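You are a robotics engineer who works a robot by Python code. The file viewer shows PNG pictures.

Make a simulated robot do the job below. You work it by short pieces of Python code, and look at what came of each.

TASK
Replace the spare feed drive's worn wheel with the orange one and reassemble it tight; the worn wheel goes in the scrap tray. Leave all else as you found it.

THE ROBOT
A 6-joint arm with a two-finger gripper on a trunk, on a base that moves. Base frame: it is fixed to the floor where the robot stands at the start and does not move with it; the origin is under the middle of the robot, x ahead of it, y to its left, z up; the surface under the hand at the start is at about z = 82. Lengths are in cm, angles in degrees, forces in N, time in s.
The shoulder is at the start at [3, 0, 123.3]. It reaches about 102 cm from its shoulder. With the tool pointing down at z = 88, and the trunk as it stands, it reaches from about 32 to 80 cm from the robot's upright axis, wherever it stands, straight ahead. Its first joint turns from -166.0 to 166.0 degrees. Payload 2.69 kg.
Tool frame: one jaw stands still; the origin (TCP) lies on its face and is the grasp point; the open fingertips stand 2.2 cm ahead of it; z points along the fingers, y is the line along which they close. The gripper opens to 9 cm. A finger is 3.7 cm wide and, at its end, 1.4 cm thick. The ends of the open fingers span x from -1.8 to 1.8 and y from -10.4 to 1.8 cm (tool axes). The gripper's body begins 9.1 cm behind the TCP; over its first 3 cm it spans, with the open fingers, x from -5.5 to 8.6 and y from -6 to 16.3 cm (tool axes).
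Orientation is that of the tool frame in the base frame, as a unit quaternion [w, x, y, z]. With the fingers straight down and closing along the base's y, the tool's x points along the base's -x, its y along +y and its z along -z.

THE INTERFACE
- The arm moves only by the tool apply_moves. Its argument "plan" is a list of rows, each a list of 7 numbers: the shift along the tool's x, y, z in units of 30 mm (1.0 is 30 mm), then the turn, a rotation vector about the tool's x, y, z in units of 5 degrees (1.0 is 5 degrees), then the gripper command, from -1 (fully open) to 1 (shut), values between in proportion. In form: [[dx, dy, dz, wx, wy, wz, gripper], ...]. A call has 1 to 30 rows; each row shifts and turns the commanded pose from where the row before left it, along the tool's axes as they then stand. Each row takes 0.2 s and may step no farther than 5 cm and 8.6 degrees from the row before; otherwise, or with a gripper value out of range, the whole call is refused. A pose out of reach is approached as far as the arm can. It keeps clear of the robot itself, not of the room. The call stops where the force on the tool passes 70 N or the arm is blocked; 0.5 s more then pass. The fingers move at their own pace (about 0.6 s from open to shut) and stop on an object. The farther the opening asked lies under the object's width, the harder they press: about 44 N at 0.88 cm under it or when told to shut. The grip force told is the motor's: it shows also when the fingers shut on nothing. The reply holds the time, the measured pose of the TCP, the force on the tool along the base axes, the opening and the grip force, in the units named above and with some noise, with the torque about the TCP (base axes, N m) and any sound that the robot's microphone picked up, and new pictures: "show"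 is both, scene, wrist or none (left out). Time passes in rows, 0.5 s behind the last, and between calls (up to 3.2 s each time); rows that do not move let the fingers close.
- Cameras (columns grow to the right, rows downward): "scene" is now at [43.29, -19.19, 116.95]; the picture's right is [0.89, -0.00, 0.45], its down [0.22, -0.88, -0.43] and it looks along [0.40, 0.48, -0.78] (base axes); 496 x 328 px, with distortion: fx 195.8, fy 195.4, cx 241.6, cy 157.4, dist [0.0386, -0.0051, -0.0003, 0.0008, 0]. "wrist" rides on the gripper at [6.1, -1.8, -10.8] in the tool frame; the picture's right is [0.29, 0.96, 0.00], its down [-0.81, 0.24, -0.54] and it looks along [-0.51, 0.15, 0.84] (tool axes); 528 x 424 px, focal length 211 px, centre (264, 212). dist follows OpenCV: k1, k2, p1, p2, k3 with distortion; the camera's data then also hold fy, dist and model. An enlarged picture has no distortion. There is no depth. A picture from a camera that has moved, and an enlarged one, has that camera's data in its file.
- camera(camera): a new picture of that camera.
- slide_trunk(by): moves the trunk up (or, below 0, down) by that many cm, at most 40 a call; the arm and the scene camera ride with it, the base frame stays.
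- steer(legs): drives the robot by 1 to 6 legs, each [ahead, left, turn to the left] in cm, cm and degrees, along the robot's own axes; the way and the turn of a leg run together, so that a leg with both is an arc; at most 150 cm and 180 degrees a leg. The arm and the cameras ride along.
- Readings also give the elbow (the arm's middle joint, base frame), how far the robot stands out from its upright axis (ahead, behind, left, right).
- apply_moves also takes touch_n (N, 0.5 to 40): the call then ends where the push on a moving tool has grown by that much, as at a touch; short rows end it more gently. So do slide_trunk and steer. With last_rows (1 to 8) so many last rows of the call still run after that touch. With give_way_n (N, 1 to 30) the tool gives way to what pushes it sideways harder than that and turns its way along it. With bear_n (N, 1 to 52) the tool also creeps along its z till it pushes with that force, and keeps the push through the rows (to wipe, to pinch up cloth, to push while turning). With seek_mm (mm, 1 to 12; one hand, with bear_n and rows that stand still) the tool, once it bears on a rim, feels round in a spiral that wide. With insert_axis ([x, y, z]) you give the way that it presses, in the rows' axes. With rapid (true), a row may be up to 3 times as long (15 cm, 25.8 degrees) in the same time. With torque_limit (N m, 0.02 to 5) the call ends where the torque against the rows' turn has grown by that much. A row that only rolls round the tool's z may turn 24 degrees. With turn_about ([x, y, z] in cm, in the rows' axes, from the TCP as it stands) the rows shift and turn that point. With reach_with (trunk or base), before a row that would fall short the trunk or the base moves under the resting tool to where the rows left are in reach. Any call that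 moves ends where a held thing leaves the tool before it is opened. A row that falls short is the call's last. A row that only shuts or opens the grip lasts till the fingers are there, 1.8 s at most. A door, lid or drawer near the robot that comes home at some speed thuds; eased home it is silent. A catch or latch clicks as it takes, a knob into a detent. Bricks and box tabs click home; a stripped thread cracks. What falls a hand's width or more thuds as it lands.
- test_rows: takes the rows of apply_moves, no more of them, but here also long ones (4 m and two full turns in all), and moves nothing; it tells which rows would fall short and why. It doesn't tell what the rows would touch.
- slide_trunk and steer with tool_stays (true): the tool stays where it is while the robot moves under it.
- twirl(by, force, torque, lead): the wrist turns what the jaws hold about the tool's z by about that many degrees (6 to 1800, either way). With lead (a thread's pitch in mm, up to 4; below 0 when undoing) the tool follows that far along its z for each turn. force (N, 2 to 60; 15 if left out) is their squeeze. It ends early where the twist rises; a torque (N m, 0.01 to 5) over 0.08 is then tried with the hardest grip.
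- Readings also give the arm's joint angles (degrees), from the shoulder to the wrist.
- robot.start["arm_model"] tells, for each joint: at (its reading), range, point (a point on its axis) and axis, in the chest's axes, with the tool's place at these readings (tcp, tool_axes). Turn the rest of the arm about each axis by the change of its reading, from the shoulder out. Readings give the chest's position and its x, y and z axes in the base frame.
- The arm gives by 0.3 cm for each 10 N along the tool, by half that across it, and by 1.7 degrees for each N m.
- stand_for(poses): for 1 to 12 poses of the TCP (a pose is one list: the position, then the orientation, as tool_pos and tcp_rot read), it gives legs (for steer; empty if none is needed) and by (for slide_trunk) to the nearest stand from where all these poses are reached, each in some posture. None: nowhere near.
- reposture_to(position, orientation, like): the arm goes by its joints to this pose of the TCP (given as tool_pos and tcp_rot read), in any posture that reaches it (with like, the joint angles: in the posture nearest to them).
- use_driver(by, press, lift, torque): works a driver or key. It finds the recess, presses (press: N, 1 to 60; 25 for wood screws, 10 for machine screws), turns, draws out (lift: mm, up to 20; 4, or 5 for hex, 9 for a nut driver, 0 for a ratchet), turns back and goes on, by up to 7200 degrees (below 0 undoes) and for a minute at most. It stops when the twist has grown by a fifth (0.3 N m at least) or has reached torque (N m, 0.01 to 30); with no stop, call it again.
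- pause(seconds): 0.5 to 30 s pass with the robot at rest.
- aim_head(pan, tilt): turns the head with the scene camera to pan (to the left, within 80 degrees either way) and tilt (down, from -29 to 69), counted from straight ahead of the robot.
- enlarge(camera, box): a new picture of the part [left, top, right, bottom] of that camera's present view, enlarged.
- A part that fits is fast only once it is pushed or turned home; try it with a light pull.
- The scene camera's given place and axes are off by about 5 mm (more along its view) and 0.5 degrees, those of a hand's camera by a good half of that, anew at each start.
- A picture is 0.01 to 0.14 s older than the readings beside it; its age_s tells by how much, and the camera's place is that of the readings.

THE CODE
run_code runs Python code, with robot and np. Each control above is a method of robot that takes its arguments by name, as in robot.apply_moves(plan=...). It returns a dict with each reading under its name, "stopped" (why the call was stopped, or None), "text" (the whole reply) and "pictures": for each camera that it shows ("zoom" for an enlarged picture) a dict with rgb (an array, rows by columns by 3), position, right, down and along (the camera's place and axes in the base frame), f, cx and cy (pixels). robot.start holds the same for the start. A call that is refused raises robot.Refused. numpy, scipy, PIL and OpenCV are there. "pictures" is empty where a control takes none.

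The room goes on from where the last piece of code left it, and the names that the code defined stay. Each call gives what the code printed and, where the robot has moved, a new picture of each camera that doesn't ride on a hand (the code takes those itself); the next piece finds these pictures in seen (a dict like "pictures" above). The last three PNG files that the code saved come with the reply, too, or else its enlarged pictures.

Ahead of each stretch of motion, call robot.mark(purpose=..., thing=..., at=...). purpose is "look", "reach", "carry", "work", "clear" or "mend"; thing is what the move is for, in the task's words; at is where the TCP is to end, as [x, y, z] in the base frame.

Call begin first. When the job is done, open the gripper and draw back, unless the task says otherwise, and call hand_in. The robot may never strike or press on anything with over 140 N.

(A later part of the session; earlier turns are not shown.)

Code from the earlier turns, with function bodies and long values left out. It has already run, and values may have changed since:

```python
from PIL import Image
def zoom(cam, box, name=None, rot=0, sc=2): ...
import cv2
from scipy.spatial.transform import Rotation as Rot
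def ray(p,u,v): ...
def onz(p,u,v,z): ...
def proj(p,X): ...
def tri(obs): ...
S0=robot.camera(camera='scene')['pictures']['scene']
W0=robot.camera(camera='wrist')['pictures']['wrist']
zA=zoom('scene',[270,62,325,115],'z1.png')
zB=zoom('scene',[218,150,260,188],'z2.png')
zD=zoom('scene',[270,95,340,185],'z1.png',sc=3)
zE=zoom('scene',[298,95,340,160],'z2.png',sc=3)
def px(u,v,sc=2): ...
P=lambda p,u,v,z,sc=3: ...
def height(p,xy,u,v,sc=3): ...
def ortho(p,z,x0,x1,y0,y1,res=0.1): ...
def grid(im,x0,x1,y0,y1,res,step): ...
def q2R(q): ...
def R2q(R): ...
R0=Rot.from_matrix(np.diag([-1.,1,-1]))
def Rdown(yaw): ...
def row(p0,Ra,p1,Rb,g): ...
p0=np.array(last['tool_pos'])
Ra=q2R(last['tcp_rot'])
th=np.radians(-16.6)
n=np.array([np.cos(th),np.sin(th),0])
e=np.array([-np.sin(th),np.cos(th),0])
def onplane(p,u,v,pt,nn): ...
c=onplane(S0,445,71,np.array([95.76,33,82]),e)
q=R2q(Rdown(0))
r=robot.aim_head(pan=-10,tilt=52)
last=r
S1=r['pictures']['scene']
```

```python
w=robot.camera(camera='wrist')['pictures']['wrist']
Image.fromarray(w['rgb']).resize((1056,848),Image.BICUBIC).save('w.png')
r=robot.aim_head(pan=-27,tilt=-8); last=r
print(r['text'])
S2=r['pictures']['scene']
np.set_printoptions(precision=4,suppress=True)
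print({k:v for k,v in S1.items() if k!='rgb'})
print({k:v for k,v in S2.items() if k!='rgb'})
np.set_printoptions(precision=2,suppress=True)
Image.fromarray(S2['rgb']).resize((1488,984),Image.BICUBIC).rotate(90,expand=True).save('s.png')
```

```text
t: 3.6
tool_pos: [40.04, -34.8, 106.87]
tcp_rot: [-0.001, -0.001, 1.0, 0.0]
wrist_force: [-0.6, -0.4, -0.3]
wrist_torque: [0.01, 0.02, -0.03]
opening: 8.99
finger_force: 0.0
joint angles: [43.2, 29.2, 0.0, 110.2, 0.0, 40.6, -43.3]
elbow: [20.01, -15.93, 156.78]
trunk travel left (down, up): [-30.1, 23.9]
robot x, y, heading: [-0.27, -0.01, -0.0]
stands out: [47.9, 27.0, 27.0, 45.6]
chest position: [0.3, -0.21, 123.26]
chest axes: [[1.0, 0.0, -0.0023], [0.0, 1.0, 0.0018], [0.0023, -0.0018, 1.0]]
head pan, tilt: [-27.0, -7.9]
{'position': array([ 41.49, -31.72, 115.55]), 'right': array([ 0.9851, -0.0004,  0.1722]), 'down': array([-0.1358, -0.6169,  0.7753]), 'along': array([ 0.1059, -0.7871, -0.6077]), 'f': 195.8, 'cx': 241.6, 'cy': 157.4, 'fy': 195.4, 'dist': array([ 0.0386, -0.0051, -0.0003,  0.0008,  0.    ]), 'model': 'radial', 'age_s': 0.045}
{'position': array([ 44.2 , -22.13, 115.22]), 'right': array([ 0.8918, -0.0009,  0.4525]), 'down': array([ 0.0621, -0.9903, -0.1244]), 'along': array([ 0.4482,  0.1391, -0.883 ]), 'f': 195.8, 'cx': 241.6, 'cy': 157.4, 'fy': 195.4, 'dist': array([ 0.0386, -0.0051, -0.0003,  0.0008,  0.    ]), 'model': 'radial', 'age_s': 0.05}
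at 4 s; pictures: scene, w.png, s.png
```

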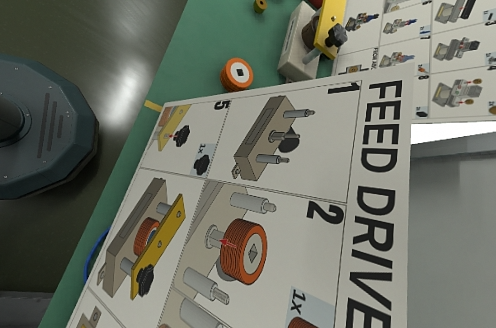

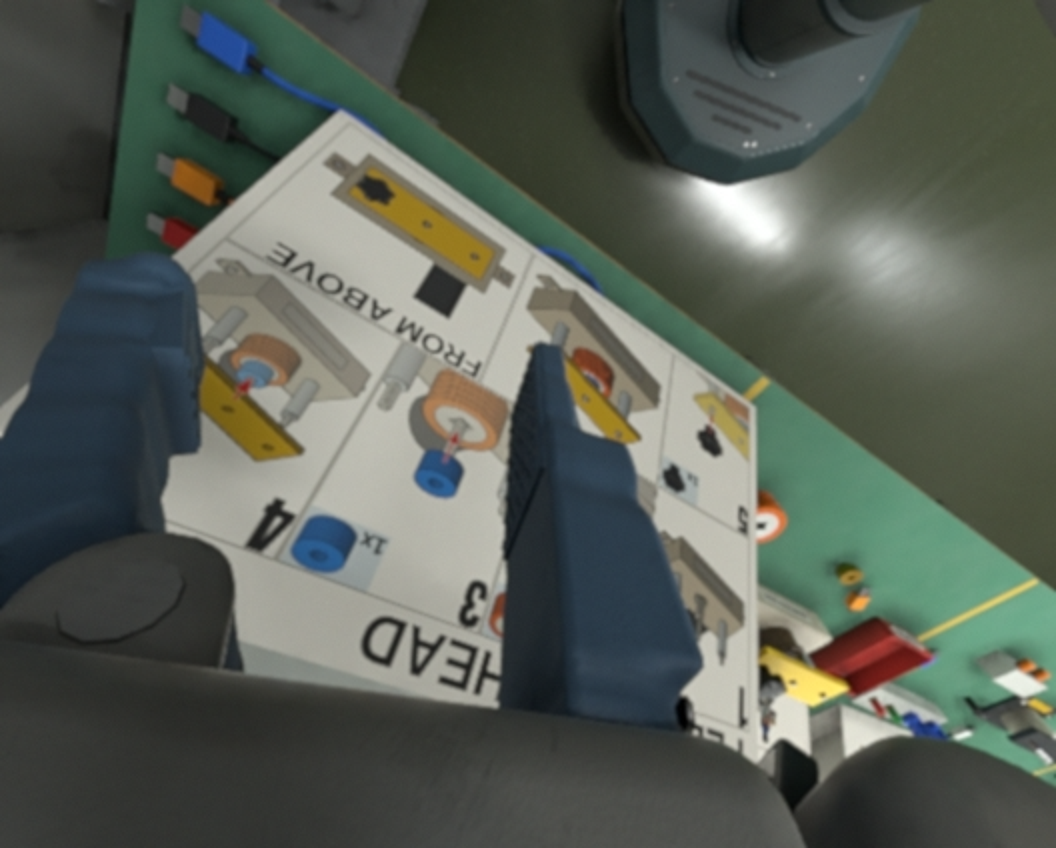

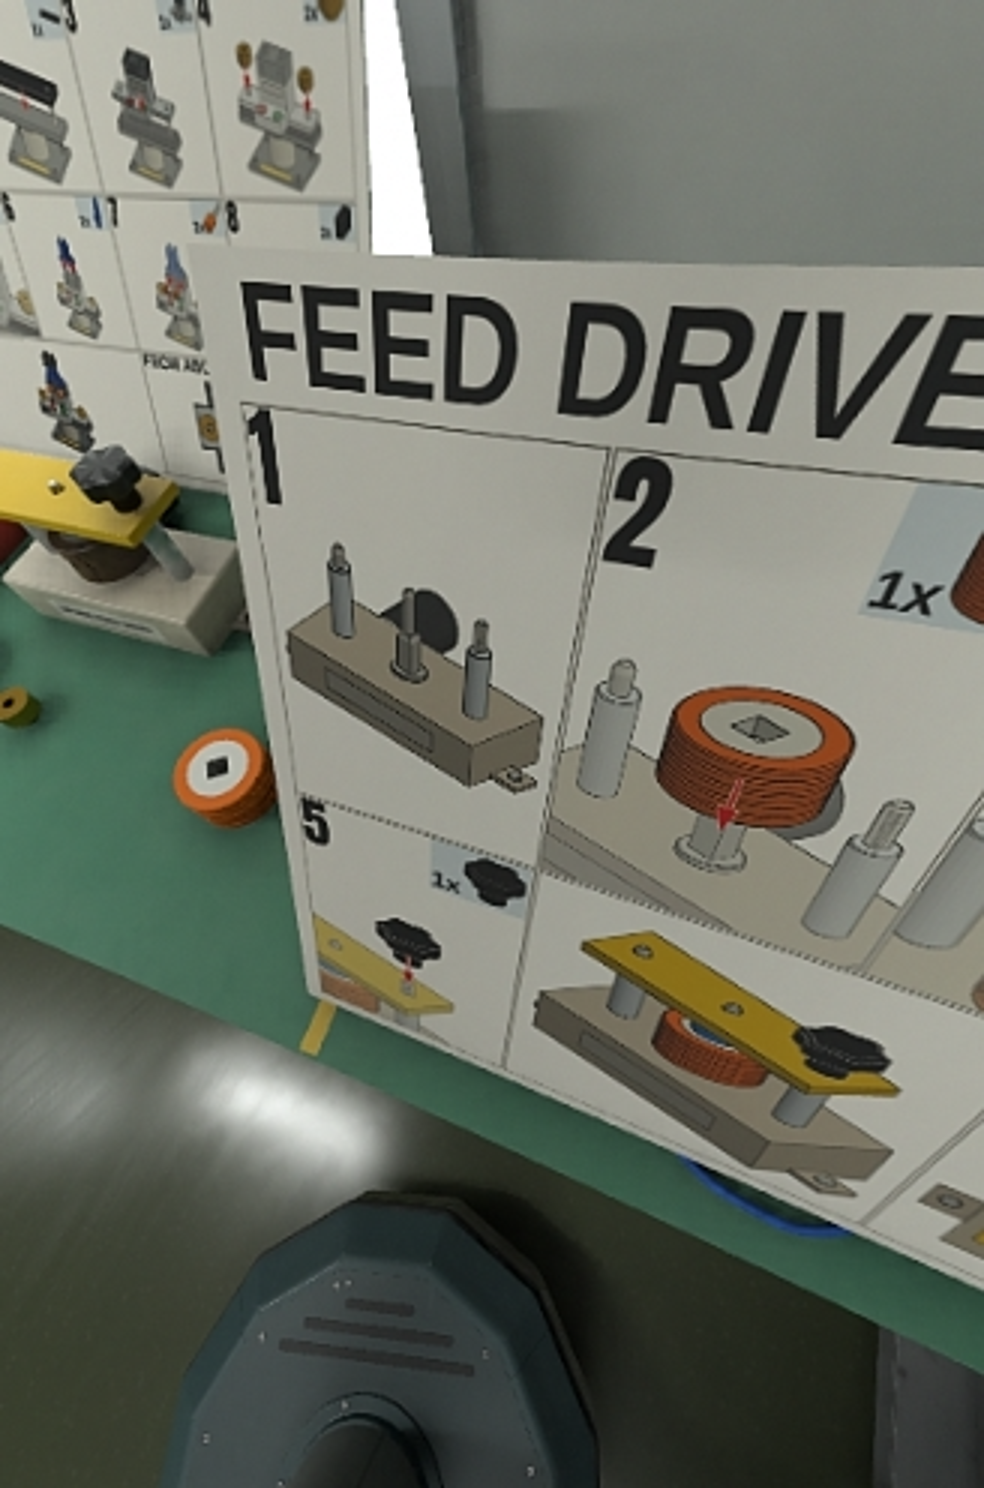

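```python
def B(nn,ee,z): return nn*n+ee*e+np.array([0,0,z])
def NE(p): p=np.array(p); return np.array([p@n,p@e,p[2]])
robot.mark(purpose='reach',thing='spare feed drive',at=[float(v) for v in B(49.3,-10.8,106.9)])
r=robot.steer(legs=[[12.4,22.5,-16.6]]); last=r
print(r['text']); print(NE(r['tool_pos']))
S3=r['pictures']['scene']; print({k:v for k,v in S3.items() if k!='rgb'})
```

```text
t: 5.6
tool_pos: [43.9, -24.72, 106.89]
tcp_rot: [0.0, 0.145, 0.989, 0.002]
wrist_force: [-0.3, -0.8, -0.6]
wrist_torque: [0.07, 0.0, 0.0]
opening: 8.99
finger_force: 0.1
joint angles: [43.4, 29.3, 0.0, 110.1, 0.1, 40.6, -43.4]
elbow: [30.34, -0.68, 156.64]
trunk travel left (down, up): [-30.1, 23.9]
robot x, y, heading: [15.91, 20.43, -17.0]
stands out: [47.8, 27.0, 27.0, 45.8]
chest position: [15.8, 20.07, 123.15]
chest axes: [[0.9579, -0.287, -0.002], [0.287, 0.9579, 0.0025], [0.0012, -0.003, 1.0]]
head pan, tilt: [-27.0, -7.9]
[ 49.13 -11.15 106.89]
{'position': array([ 51.53, -13.66, 115.22]), 'right': array([ 0.85, -0.26,  0.45]), 'down': array([-0.22, -0.97, -0.13]), 'along': array([ 0.47,  0.01, -0.88]), 'f': 195.8, 'cx': 241.6, 'cy': 157.4, 'fy': 195.4, 'dist': array([ 0.04, -0.01, -0.  ,  0.  ,  0.  ]), 'model': 'radial', 'age_s': 0.05}
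at 6 s; pictures: scene
```

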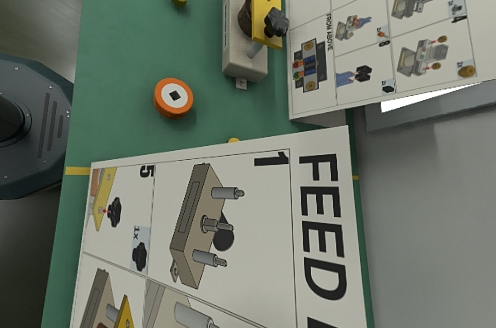

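```python
from scipy.spatial.transform import Slerp
def G(w): return float(np.clip(1-2*w/9.0,-1,1))
YB=-16.6
def RB(yaw): return Rdown(YB+yaw)   # yaw relative to the bench
state={'g':-1.0}
def pose(): return np.array(last['tool_pos']), q2R(last['tcp_rot'])
def yawof(R): 
    y=R.apply([0,1,0]); return (np.degrees(np.arctan2(y[1],y[0]))-90-YB+180)%360-180
def brief(r):
    R=q2R(r['tcp_rot'])
    print('t',r['t'],'NE',NE(r['tool_pos']),'yaw %.1f'%yawof(R),'tilt',np.degrees(NE(R.apply([0,0,1]))[:2]),'F',NE(r['wrist_force']),'T',NE(r['wrist_torque']),'open',r['opening'],'ff',r['finger_force'],'stop',r['stopped'])
    known=('t:','tool_pos','tcp_rot','wrist_','opening','finger_force','elbow','trunk','robot x','stands','chest','head')
    for l in r['text'].split('\n'):
        if not l.startswith(known): print('   ',l)
def plan_path(wps,v=3.0,w=8.0,hold=0,start=None,ease=True):
    # wps: (pos, R, g); one smooth path through them
    p0,Ra=start if start is not None else pose()
    Ps=[p0]+[np.array(a[0],float) for a in wps]; Rs=[Ra]+[a[1] for a in wps]; gs=[state['g']]+[a[2] for a in wps]
    T=[0]
    for i in range(len(wps)):
        T.append(T[-1]+max(np.linalg.norm(Ps[i+1]-Ps[i])/v,np.degrees((Rs[i].inv()*Rs[i+1]).magnitude())/w,1e-3))
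    N=int(np.ceil(T[-1]))
    if ease and N>=2:
        ws=np.r_[0.5,np.ones(N-1),0.5]
    else: ws=np.ones(N)
    ts=np.minimum(np.cumsum(ws)/ws.sum()*T[-1],T[-1])
    sl=Slerp(T,Rot.concatenate(Rs)); rows=[]; pp,RR=p0,Ra
    for t in ts:
        p=np.array([np.interp(t,T,[q[k] for q in Ps]) for k in range(3)]); R=sl(t); g=float(np.interp(t,T,gs))
        rows.append(row(pp,RR,p,R,g)); pp,RR=p,R
    rows+= [[0,0,0,0,0,0,gs[-1]]]*hold
    return rows
def move(wps,v=3.0,w=8.0,hold=0,start=None,ease=True,**kw):
    global last
    rows=plan_path(wps,v,w,hold,start,ease)
    r=robot.apply_moves(plan=rows,**kw); last=r; state['g']=rows[-1][6]; state['cmd']=(np.array(wps[-1][0],float),wps[-1][1])
    brief(r); return r
def mark(pu,th,at): robot.mark(purpose=pu,thing=th,at=[round(float(x),2) for x in at])
def zoomat(cam,X,half,name=None,sc=2,rot=0):
    p=robot.camera(camera=cam)['pictures'][cam]
    u,v=proj(p,X)[0]; H,W=p['rgb'].shape[:2]; hv=half*H/W
    u=np.clip(u,half,W-half); v=np.clip(v,hv,H-hv)
    z=zoom(cam,[int(round(u-half)),int(round(v-hv)),int(round(u+half)),int(round(v+hv))],name,rot,sc)
    z['cam']=cam; z['tool']=pose(); return z
V={}
V['a_wheel']=zoomat('scene',B(57.3,15.3,84),42,'z1.png')
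V['a_drive']=zoomat('scene',B(69.2,25,90),60,'z2.png')
mark('reach','star knob of the spare feed drive',B(67,24.3,96))
r=move([(B(49.1,-11.1,109.4),RB(0),-1)],show='scene')
print(r['pictures']['scene']['position'],S3['position'])
```

```text
t 7.0 NE [ 49.1  -10.73 109.65] yaw -0.1 tilt [-0.13  0.1 ] F [ 0.7  -0.94 -0.3 ] T [ 0.03  0.01 -0.01] open 8.99 ff 0.1 stop None
    joint angles: [43.2, 26.4, 0.0, 109.7, 0.0, 43.9, -43.2]
    joints allow a turn about the tool's z of: [210.0, -130.0]
[ 51.55 -13.3  117.99] [ 51.53 -13.66 115.22]
at 7 s; pictures: scene, z1.png, z2.png
```

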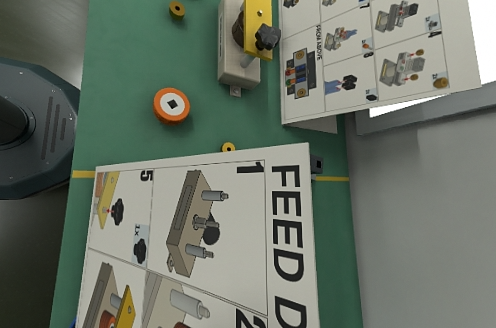

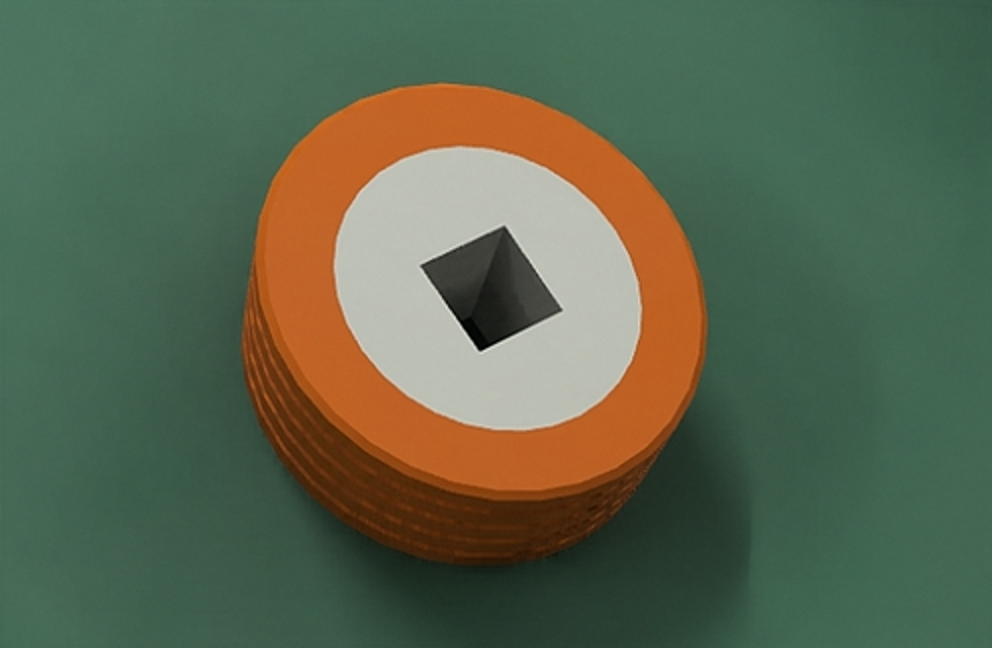

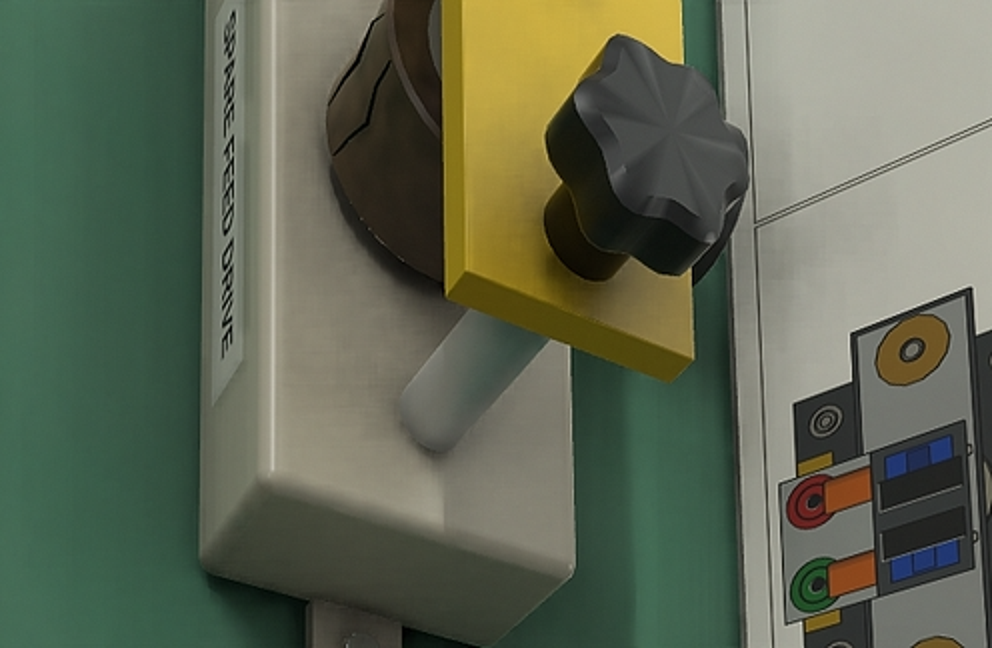

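```python
r=robot.aim_head(pan=-15,tilt=15); last=r
r=move([(B(50,4,110),RB(18),G(8)),(B(55,16,109.5),RB(45),G(7))],v=4,show='both')
def snap(tag,items):
    for cam in ('scene','wrist'):
        p=robot.camera(camera=cam)['pictures'][cam]; p['cam']=cam; p['tool']=pose(); V[tag+'_'+cam]=p
    for nm,cam,X,half in items:
        V[tag+'_'+nm]=zoomat(cam,X,half)
def show(key,name,sc=2):
    im=Image.fromarray(V[key]['rgb']); im.resize((im.width*sc,im.height*sc),Image.BICUBIC).save(name)
snap('b',[('wheel','scene',B(57.3,15.3,84),42),('drive','scene',B(69.2,29,92),65),('wwheel','wrist',B(57.3,15.3,84),44),('wdrive','wrist',B(69.2,29,92),80)])
show('b_wrist','w.png');show('b_wheel','z1.png');show('b_drive','z2.png')
```

```text
t 11.2 NE [ 54.95  15.84 109.3 ] yaw 45.1 tilt [-0.04 -0.16] F [-0.38 -0.11  0.6 ] T [-0.01  0.02 -0.03] open 7.06 ff 0.0 stop None
    joint angles: [10.6, 19.2, 0.0, 122.8, -0.4, 37.9, -55.5]
    joints allow a turn about the tool's z of: [220.0, -110.0]
at 11 s; pictures: scene, w.png, z1.png, z2.png
```

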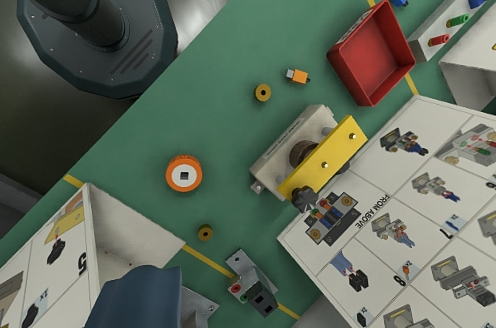

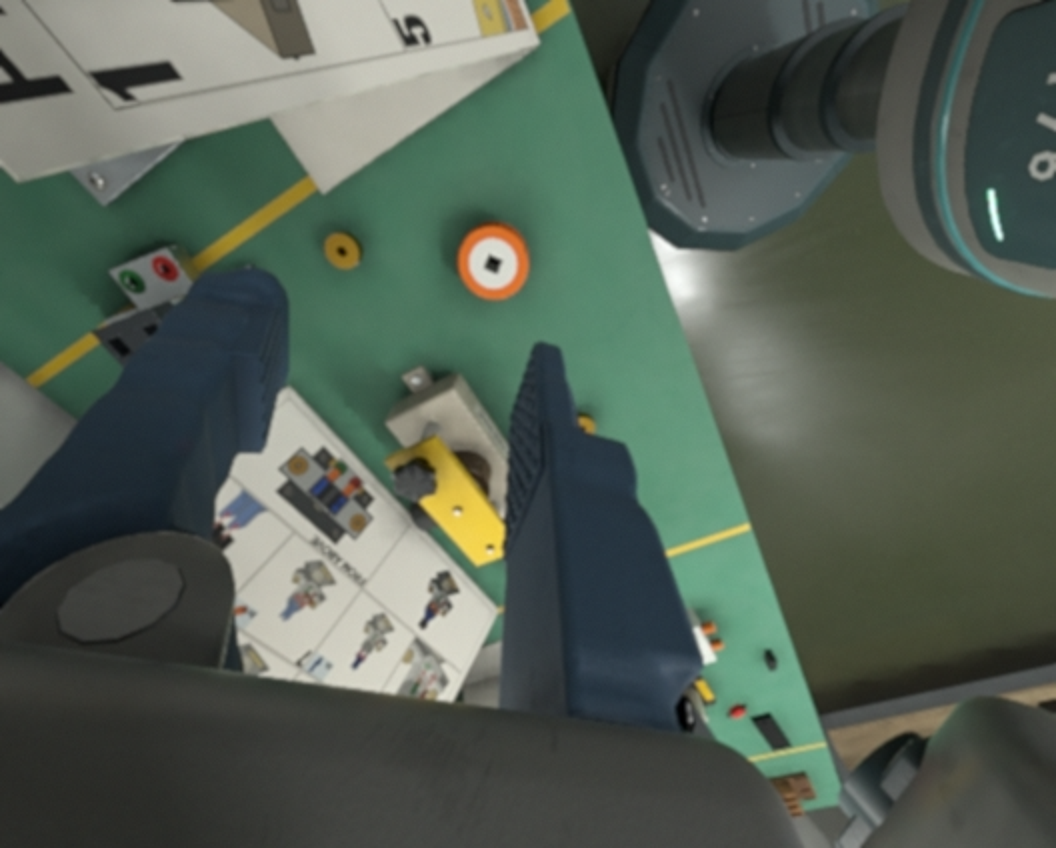

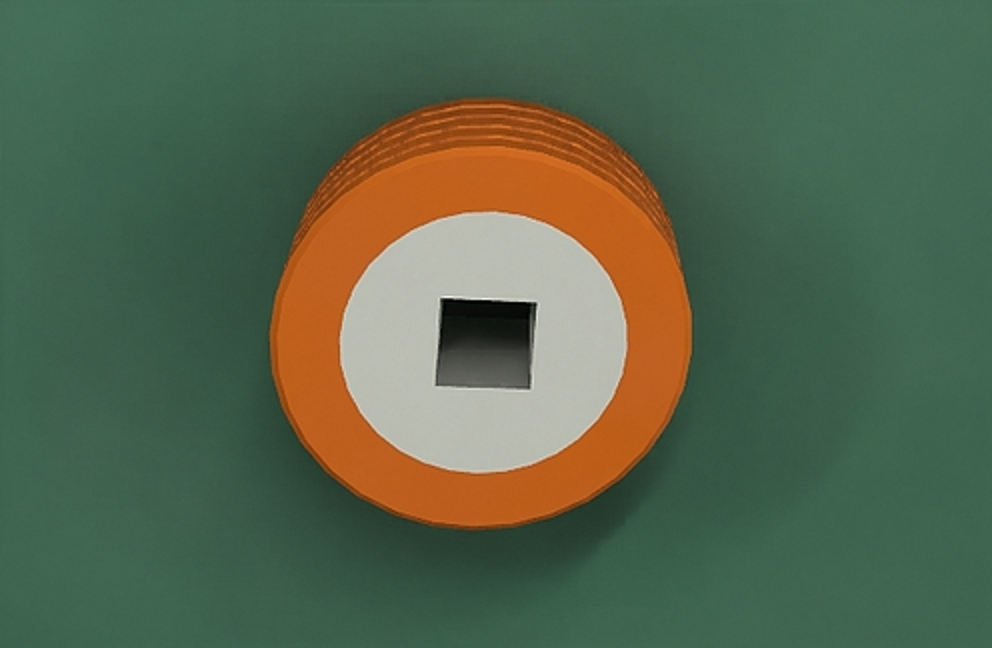

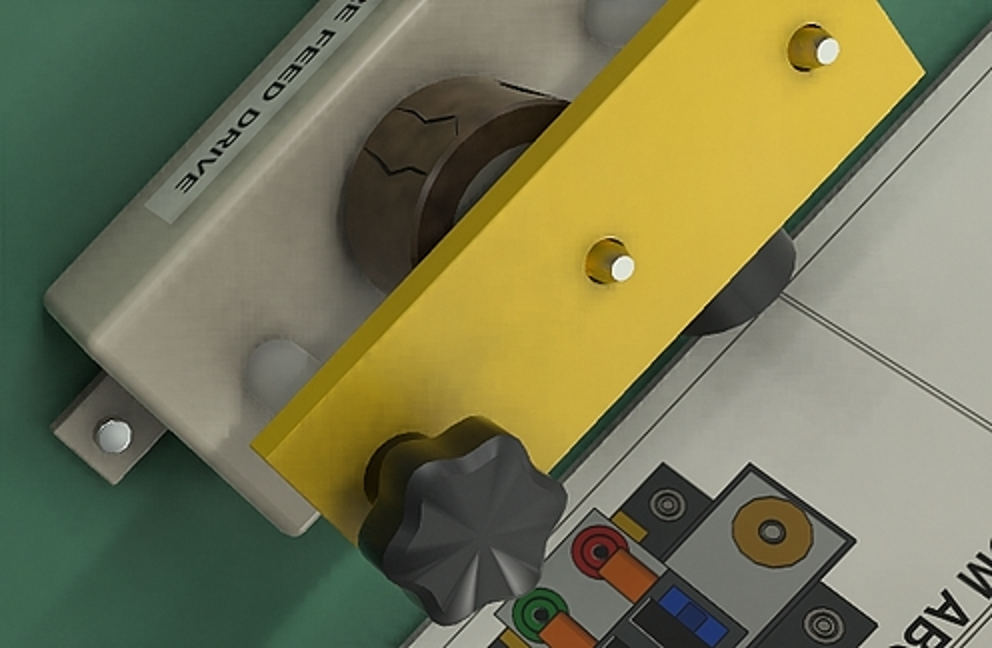

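```python
X,res=tri([(V['a_drive'],*px(667,137)),(V['b_drive'],*px(477,541))]); print('knob top',NE(X),res); KT=X
X,res=tri([(V['a_drive'],*px(466,270)),(V['b_drive'],*px(267,461))]); print('plate corner',NE(X),res)
for a,b in (((420,265),(441,297)),((505,226),(537,302)),((562,310),(531,389)),((480,352),(435,386))):
    X,res=tri([(V['a_wheel'],*px(*a)),(V['b_wheel'],*px(*b))]); print('hole',NE(X),res)
X,res=tri([(V['a_wheel'],*px(491,288)),(V['b_wheel'],*px(486,343.5))]); print('hole c',NE(X),res)
snap('b',[('knob','scene',KT,42),('pins','scene',B(69.2,33,93),42),('nut1','scene',B(57.6,36,83.5),42),('nut2','scene',B(67,14,83.5),50),('wdrive','wrist',B(69.2,29,93),50),('wnut2','wrist',B(67,14,83.5),55)])
def montage(keys,name,sc=1,cols=2):
    ims=[Image.fromarray(V[k]['rgb']) for k in keys]; W=528*sc;H=424*sc
    M=Image.new('RGB',(W*cols,H*((len(ims)+cols-1)//cols)))
    for i,im in enumerate(ims): M.paste(im.resize((im.width*sc,im.height*sc),Image.BICUBIC),((i%cols)*W,(i//cols)*H))
    M.save(name)
def orthoB(p,z,n0,n1,e0,e1,res=0.02,step=1):
    ns=np.arange(n1,n0,-res); es=np.arange(e1,e0,-res)
    Ng,Eg=np.meshgrid(ns,es,indexing='ij')
    Q=Ng.reshape(-1,1)*n+Eg.reshape(-1,1)*e+np.array([0,0,z])
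    uv=proj(p,Q).reshape(Ng.shape+(2,)).astype(np.float32)
    im=cv2.remap(p['rgb'],uv[...,0],uv[...,1],cv2.INTER_CUBIC)
    return grid(im,n0,n1,e0,e1,res,step) if step else im
k=NE(KT)
Image.fromarray(orthoB(V['b_knob'],KT[2],k[0]-3.5,k[0]+3.5,k[1]-3.5,k[1]+3.5,0.01)).save('o.png')
montage(['b_pins','b_nut1','b_nut2','b_wdrive','b_wnut2','b_wwheel'],'m.png',cols=3)
Image.fromarray(orthoB(V['b_scene'],82,40,90,-5,65,0.06,5)).save('o2.png')
```

```text
knob top [69.88 25.45 94.69] [0.029, 0.029]
plate corner [67.32 23.88 91.99] [0.011, 0.011]
hole [56.27 15.43 85.05] [0.003, 0.003]
hole [57.3  16.2  85.05] [0.005, 0.005]
hole [58.07 15.19 85.07] [0.014, 0.014]
hole [57.06 14.4  85.07] [0.005, 0.005]
hole c [57.16 15.31 85.06] [0.012, 0.012]
at 11 s; pictures: o.png, m.png, o2.png
```

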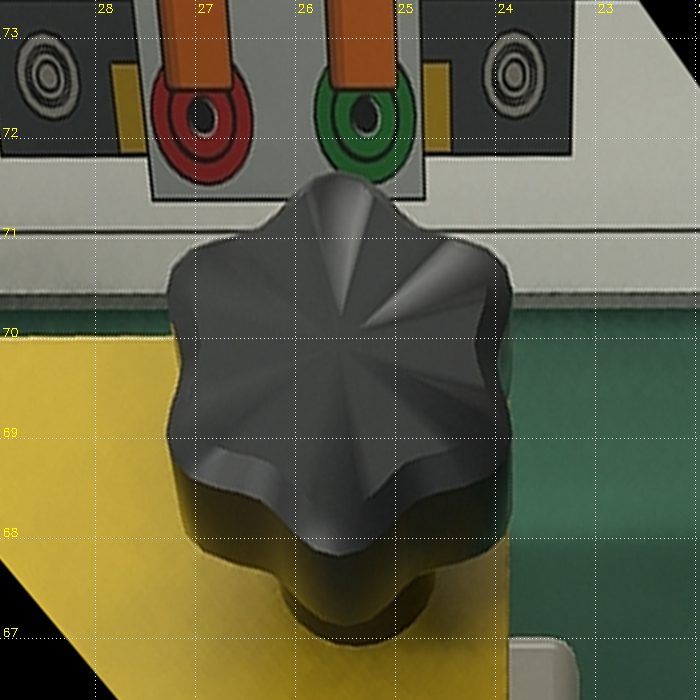

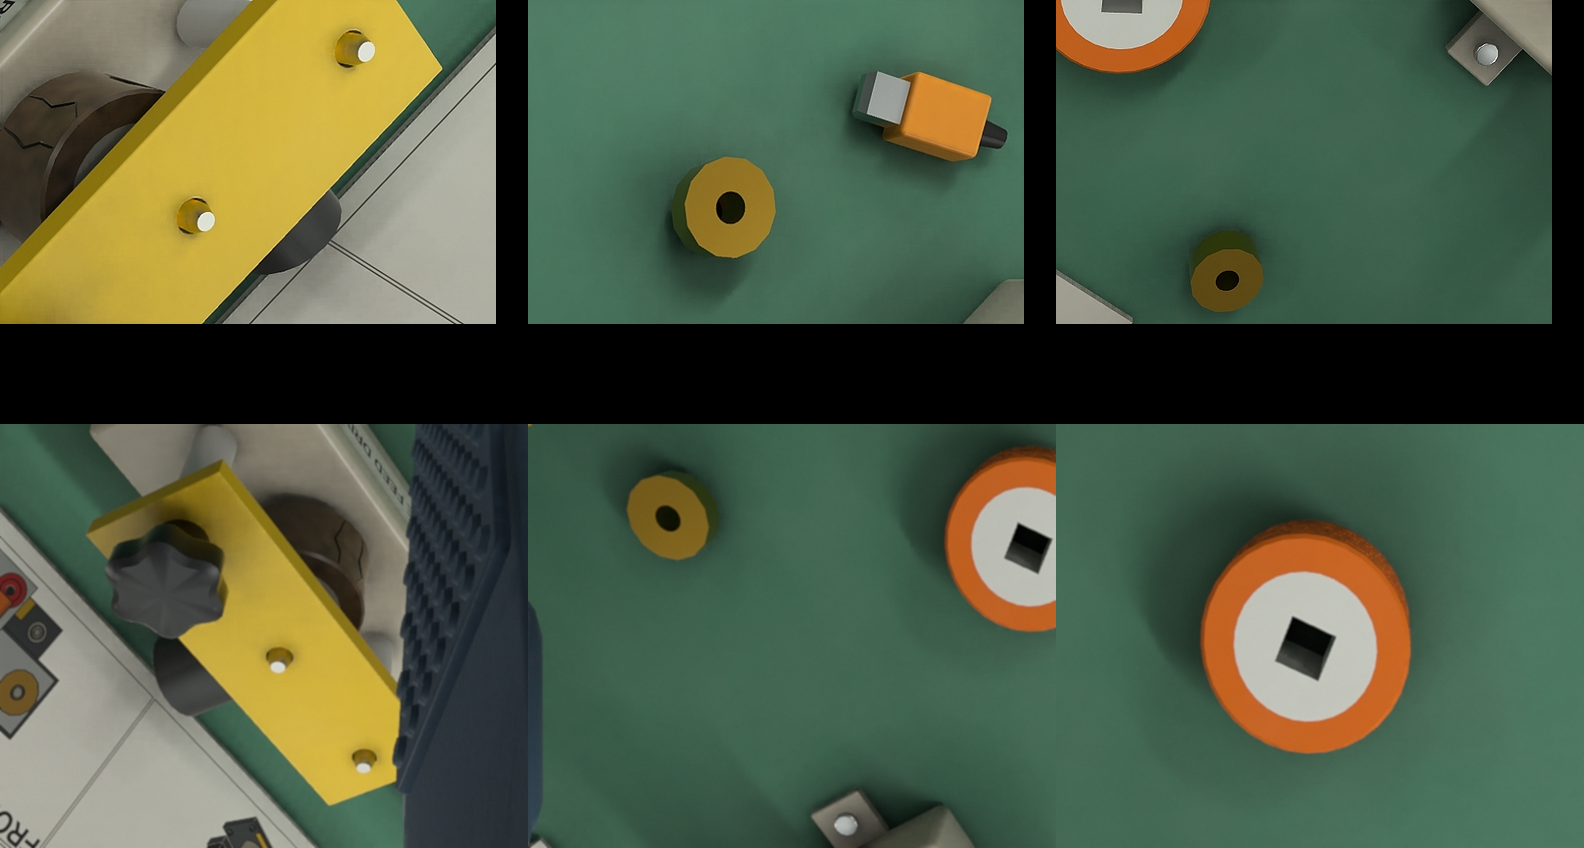

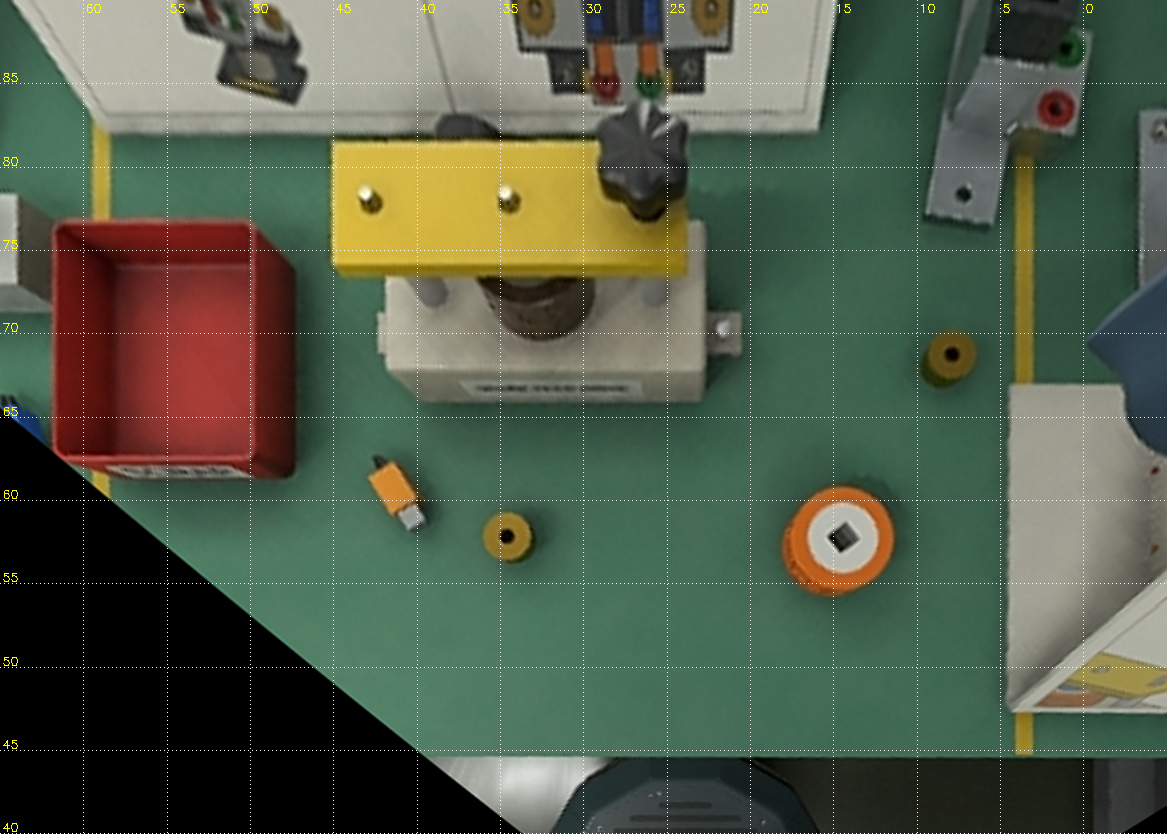

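```python
def tcp_for(c,yaw,half,z):
    y=RB(yaw).apply([0,1,0]); p=np.array(c,float)+y*half; p[2]=z; return p
KC=B(69.85,25.55,94.7)
mark('reach','star knob of the spare feed drive',tcp_for(KC,60,2.0,95.2))
r=move([(B(63,23,105),RB(55),G(5.5)),(tcp_for(KC,60,2.1,100),RB(60),G(4.8))],v=3.5,hold=1)
snap('c',[('knob','scene',KT,50),('pins','scene',B(69.8,33.5,92.5),50),('nut1','scene',B(57.6,36,83.5),42),('wheel','scene',B(57.2,15.3,85),42),
 ('wknob','wrist',KT,60),('wpins','wrist',B(69.8,33.5,92.5),50),('wnut2','wrist',B(67.5,9,83.5),44),('wwheel','wrist',B(57.2,15.3,85),44),('wnut1','wrist',B(57.6,36,83.5),44)])
montage(['c_knob','c_pins','c_nut1','c_wheel','c_wknob','c_wpins','c_wnut2','c_wwheel','c_wnut1'],'m.png',cols=3)
show('c_wrist','w.png')
```

```text
t 13.2 NE [67.97 26.69 99.72] yaw 59.9 tilt [-0.16  0.02] F [ 0.06 -0.19 -0.4 ] T [ 0.   -0.01  0.  ] open 4.78 ff 0.1 stop None
    joint angles: [-2.9, 41.0, 0.0, 101.8, 0.0, 37.2, -57.0]
    joints allow a turn about the tool's z of: [230.0, -110.0]
at 13 s; pictures: scene, m.png, w.png
```

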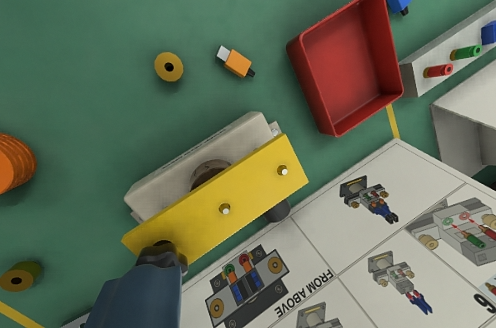

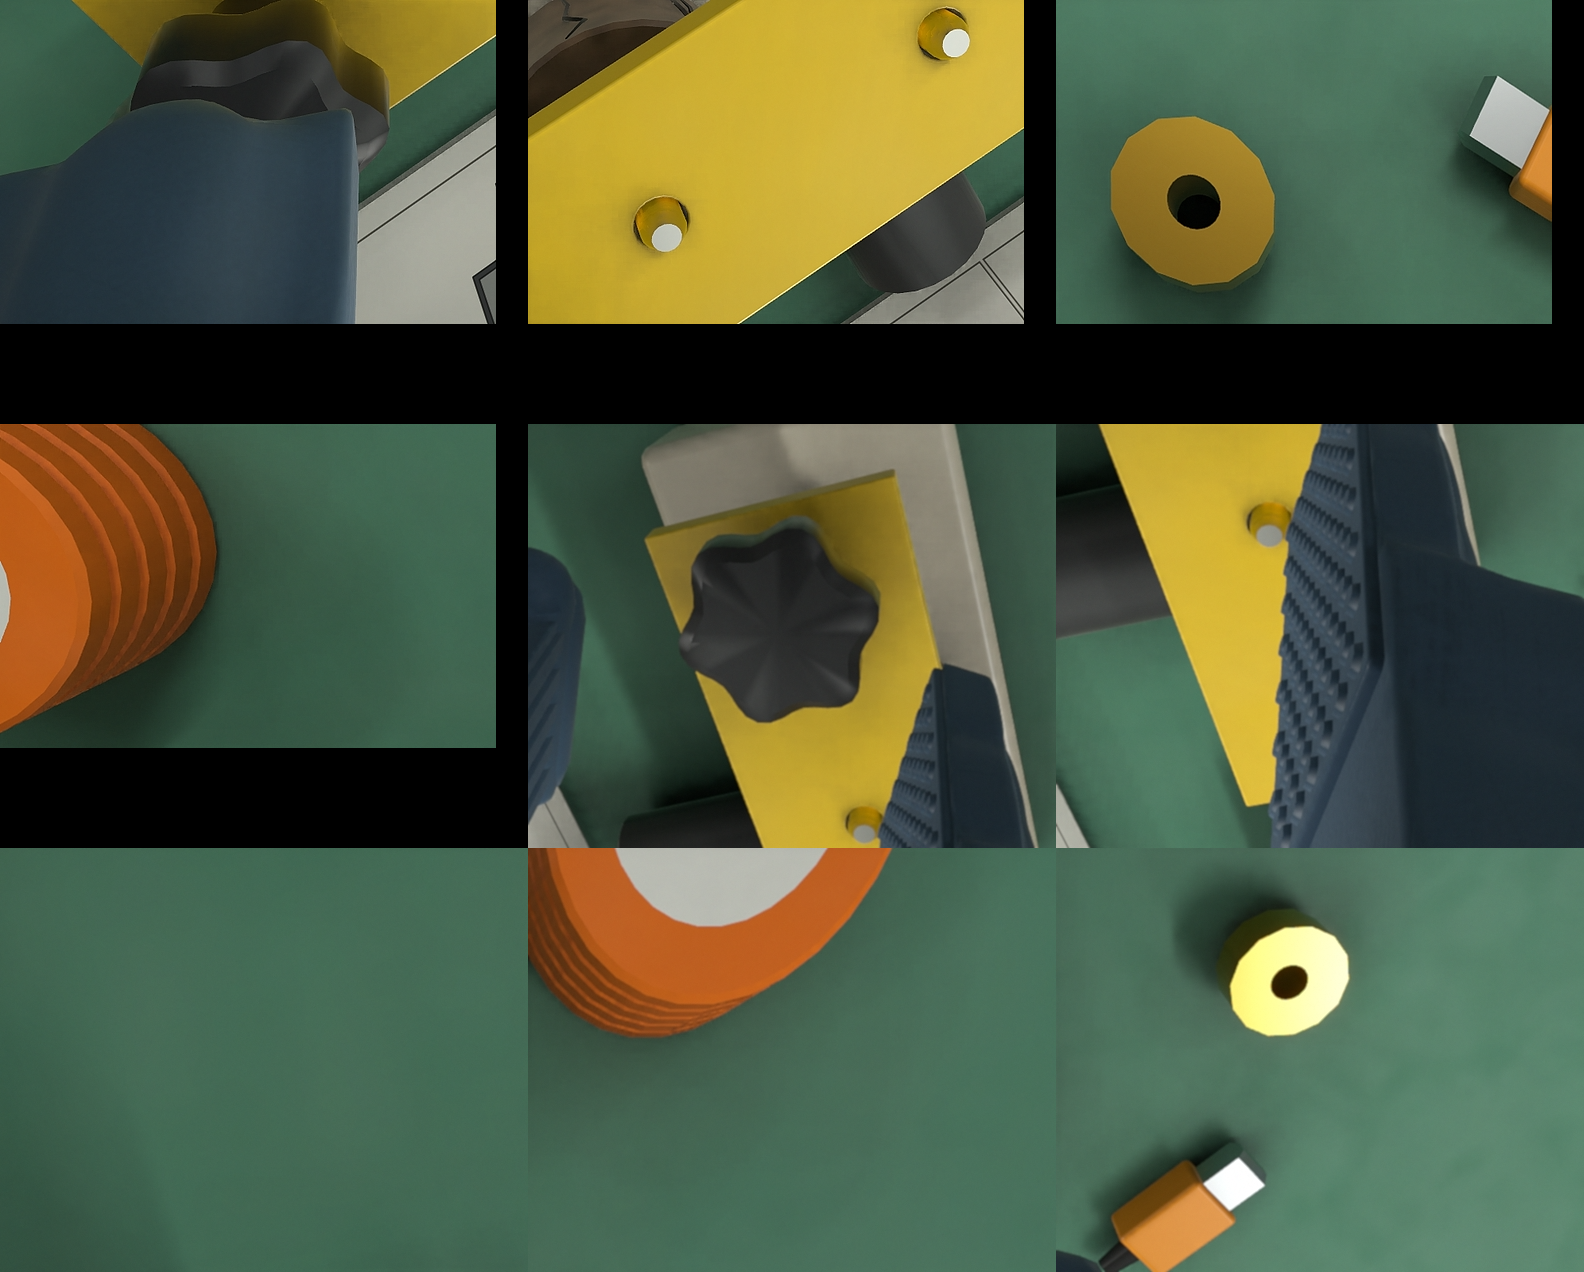

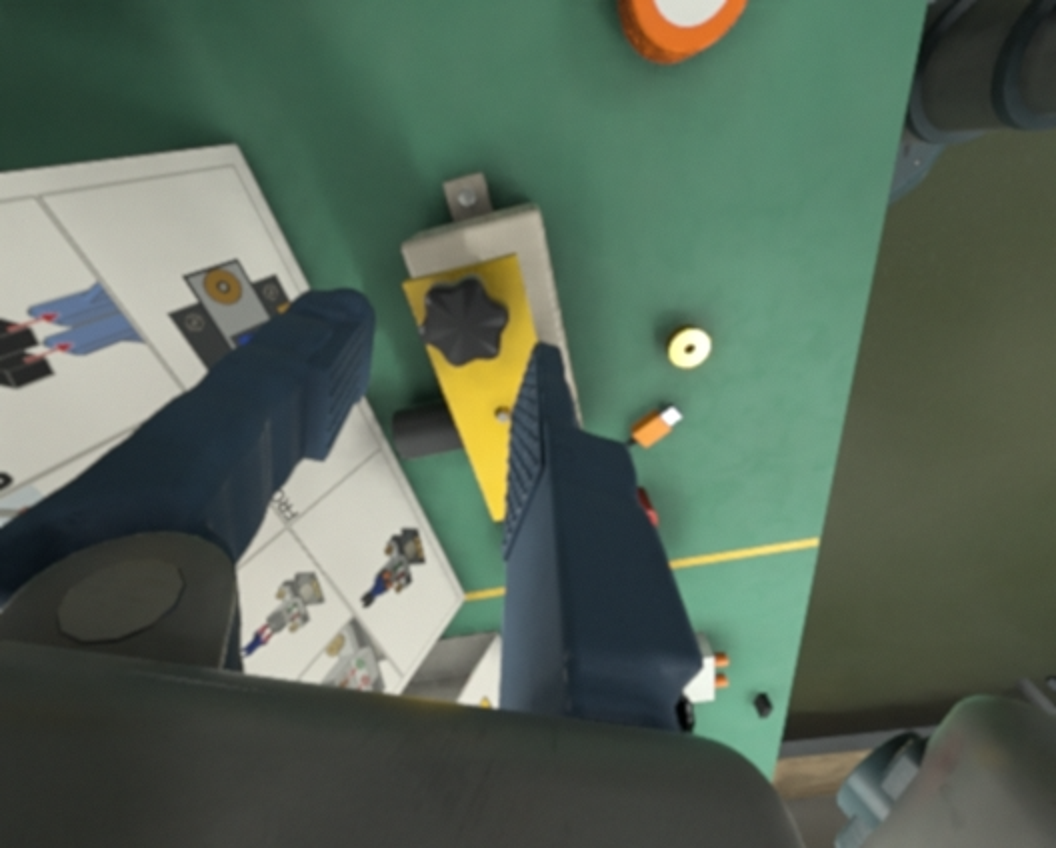

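```python
snap('c',[('pc1','scene',B(67.3,23.9,92),42),('pc2','scene',B(69.8,38.5,92),50),('nut2','scene',B(67.5,9,83.5),42),('plug','scene',B(60,40.5,83),42),('wpc','wrist',B(69.8,24.5,92),44),('sheet','scene',B(82.3,58.8,82),42),('wsheet','wrist',B(82.3,58.8,82),44)])
montage(['c_pc1','c_pc2','c_nut2','c_plug','c_wpc','c_sheet','c_wsheet','b_knob'],'m.png',cols=3)
```

```text
at 13 s; pictures: m.png
```

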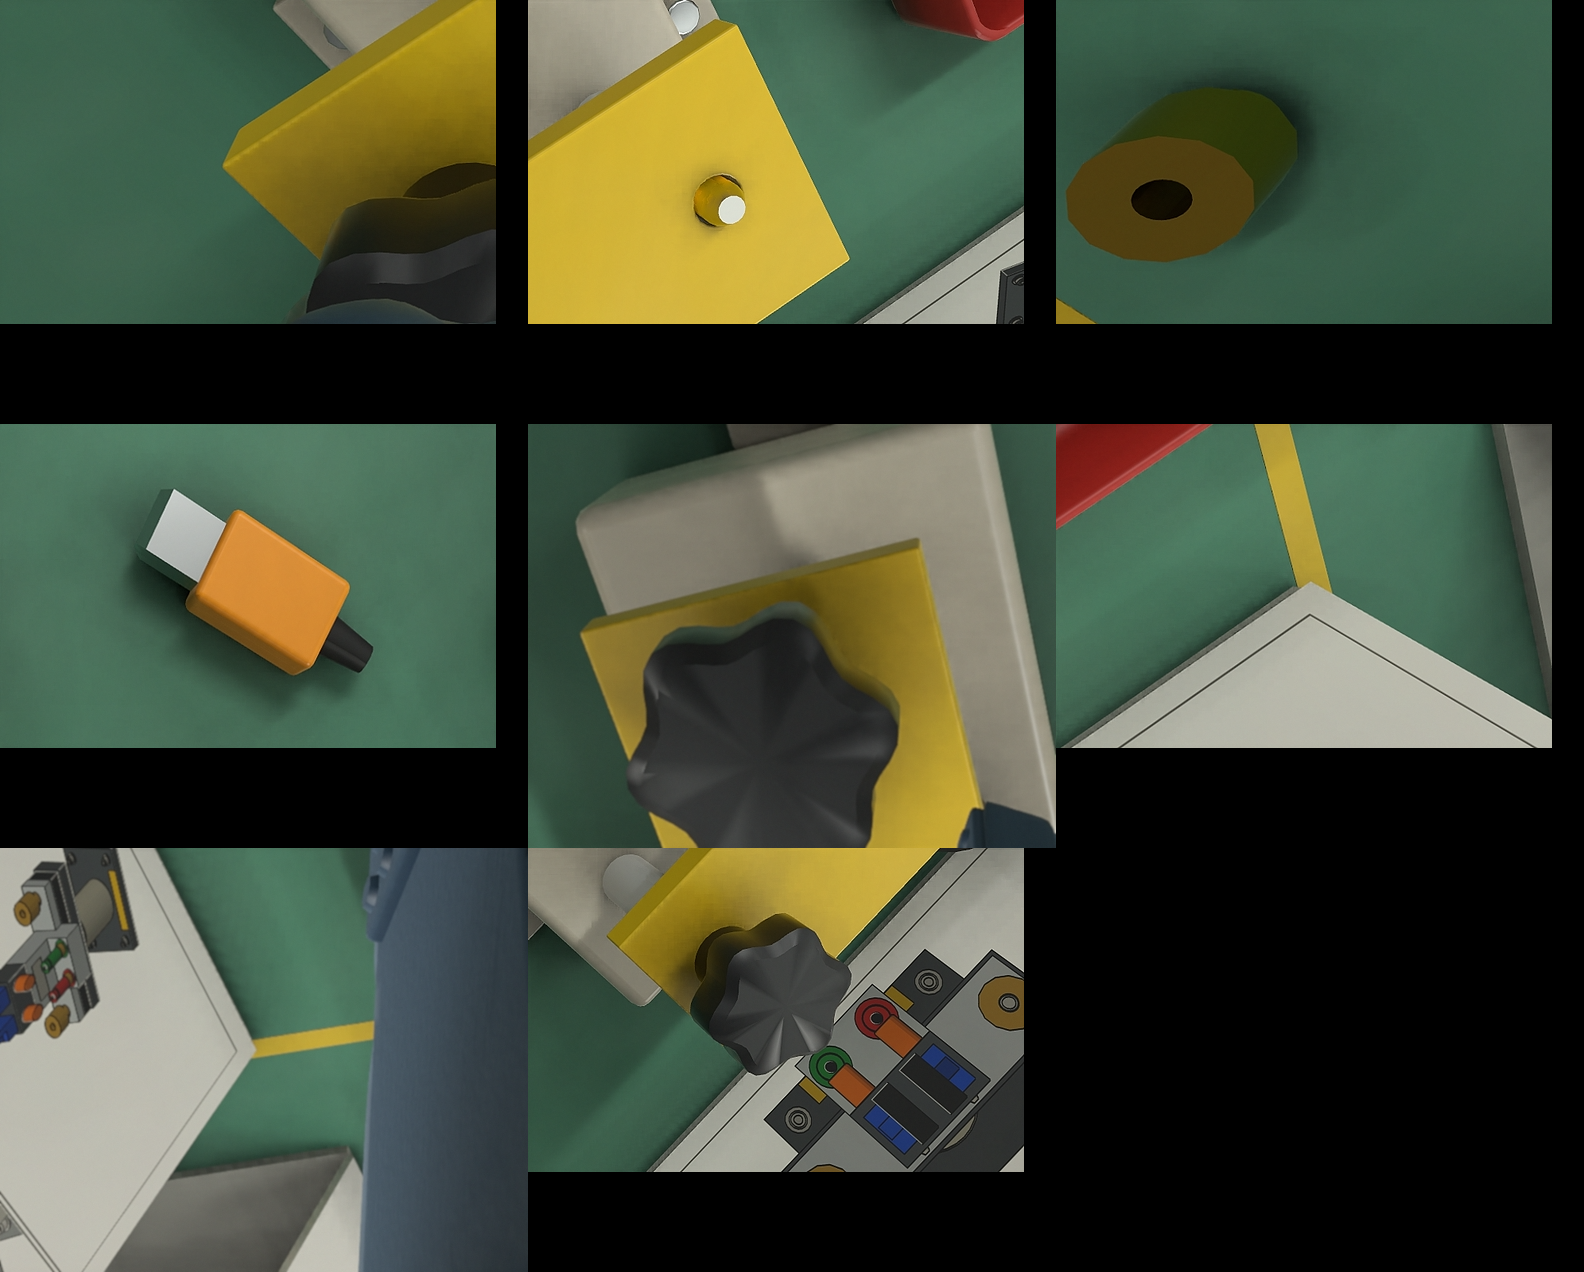

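```python
from scipy.optimize import least_squares
def mm(u,v): return (u%528,v%424)
OBS=[]
def add(pt,key,uv): OBS.append((pt,key,float(uv[0]),float(uv[1])))
for i,(a,b,c) in enumerate((((420,265),(441,297),(1293,617)),((505,226),(537,302),(1336,624)),((562,310),(531,389),(1321,680)),((480,352),(435,386),(1276,661)))):
    add('h%d'%i,'a_wheel',px(*a)); add('h%d'%i,'b_wheel',px(*b))
for i in range(4):
    X,_=tri([(V[k],u,v) for p,k,u,v in OBS if p=='h%d'%i]); print(i,proj(V['b_wwheel'],X))
add('pc_nr','a_drive',px(466,270));add('pc_nr','b_drive',px(267,461));add('pc_nr','c_pc1',mm(223,165));add('pc_nr','c_wpc',mm(920,546));add('pc_nr','b_wdrive',mm(220,473))
add('pc_fr','a_drive',px(694,359));add('pc_fr','c_wpc',mm(580.5,633));add('pc_fr','b_wdrive',mm(86.5,535))
add('pc_fl','b_pins',mm(442,68));add('pc_fl','c_pc2',mm(849.5,259));add('pc_fl','b_wdrive',mm(330,805.5));add('pc_fl','c_wpins',mm(1248,806))
add('pinM','b_pins',mm(206,221));add('pinM','c_pins',mm(666.5,237));add('pinM','b_wdrive',mm(277.5,666.5));add('pinM','c_wpins',mm(1269,535))
add('pinL','b_pins',mm(366,51));add('pinL','c_pins',mm(956,43));add('pinL','b_wdrive',mm(363.5,767))
add('nut1','b_nut1',mm(730.5,207.5));add('nut1','c_nut1',mm(1193.5,202));add('nut1','c_wnut1',mm(1289,982))
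add('nut2','b_nut2',mm(1227,280.5));add('nut2','c_nut2',mm(1161.5,199.5));add('nut2','b_wnut2',mm(668,518))
add('plug1','b_nut1',mm(877,71));add('plug1','c_plug',mm(174,489));add('plug1','c_wnut1',mm(1265,1185))
add('plug2','b_nut1',mm(864,113));add('plug2','c_plug',mm(146,549));add('plug2','c_wnut1',mm(1240,1158))
add('sh','c_sheet',mm(1310,614.5));add('sh','c_wsheet',mm(237,1051))
def crops(items,name,h=16,sc=6,cols=8):
    M=Image.new('RGB',(cols*2*h*sc,((len(items)+cols-1)//cols)*2*h*sc))
    for i,(pt,k,u,v) in enumerate(items):
        A=np.float32([[1/sc,0,u-h],[0,1/sc,v-h]])
        im=cv2.warpAffine(V[k]['rgb'],A,(2*h*sc,2*h*sc),flags=cv2.INTER_CUBIC|cv2.WARP_INVERSE_MAP)
        cv2.drawMarker(im,(h*sc,h*sc),(255,0,0),0,10,1); cv2.putText(im,pt+' '+k,(2,12),0,0.4,(255,255,255),1)
        M.paste(Image.fromarray(im),((i%cols)*2*h*sc,(i//cols)*2*h*sc))
    M.save(name)
crops(OBS,'c.png'); show('b_wwheel','z1.png')
```

```text
0 [[300.07 205.92]]
1 [[280.7  252.08]]
2 [[235.93 231.42]]
3 [[253.92 183.95]]
at 13 s; pictures: c.png, z1.png
```

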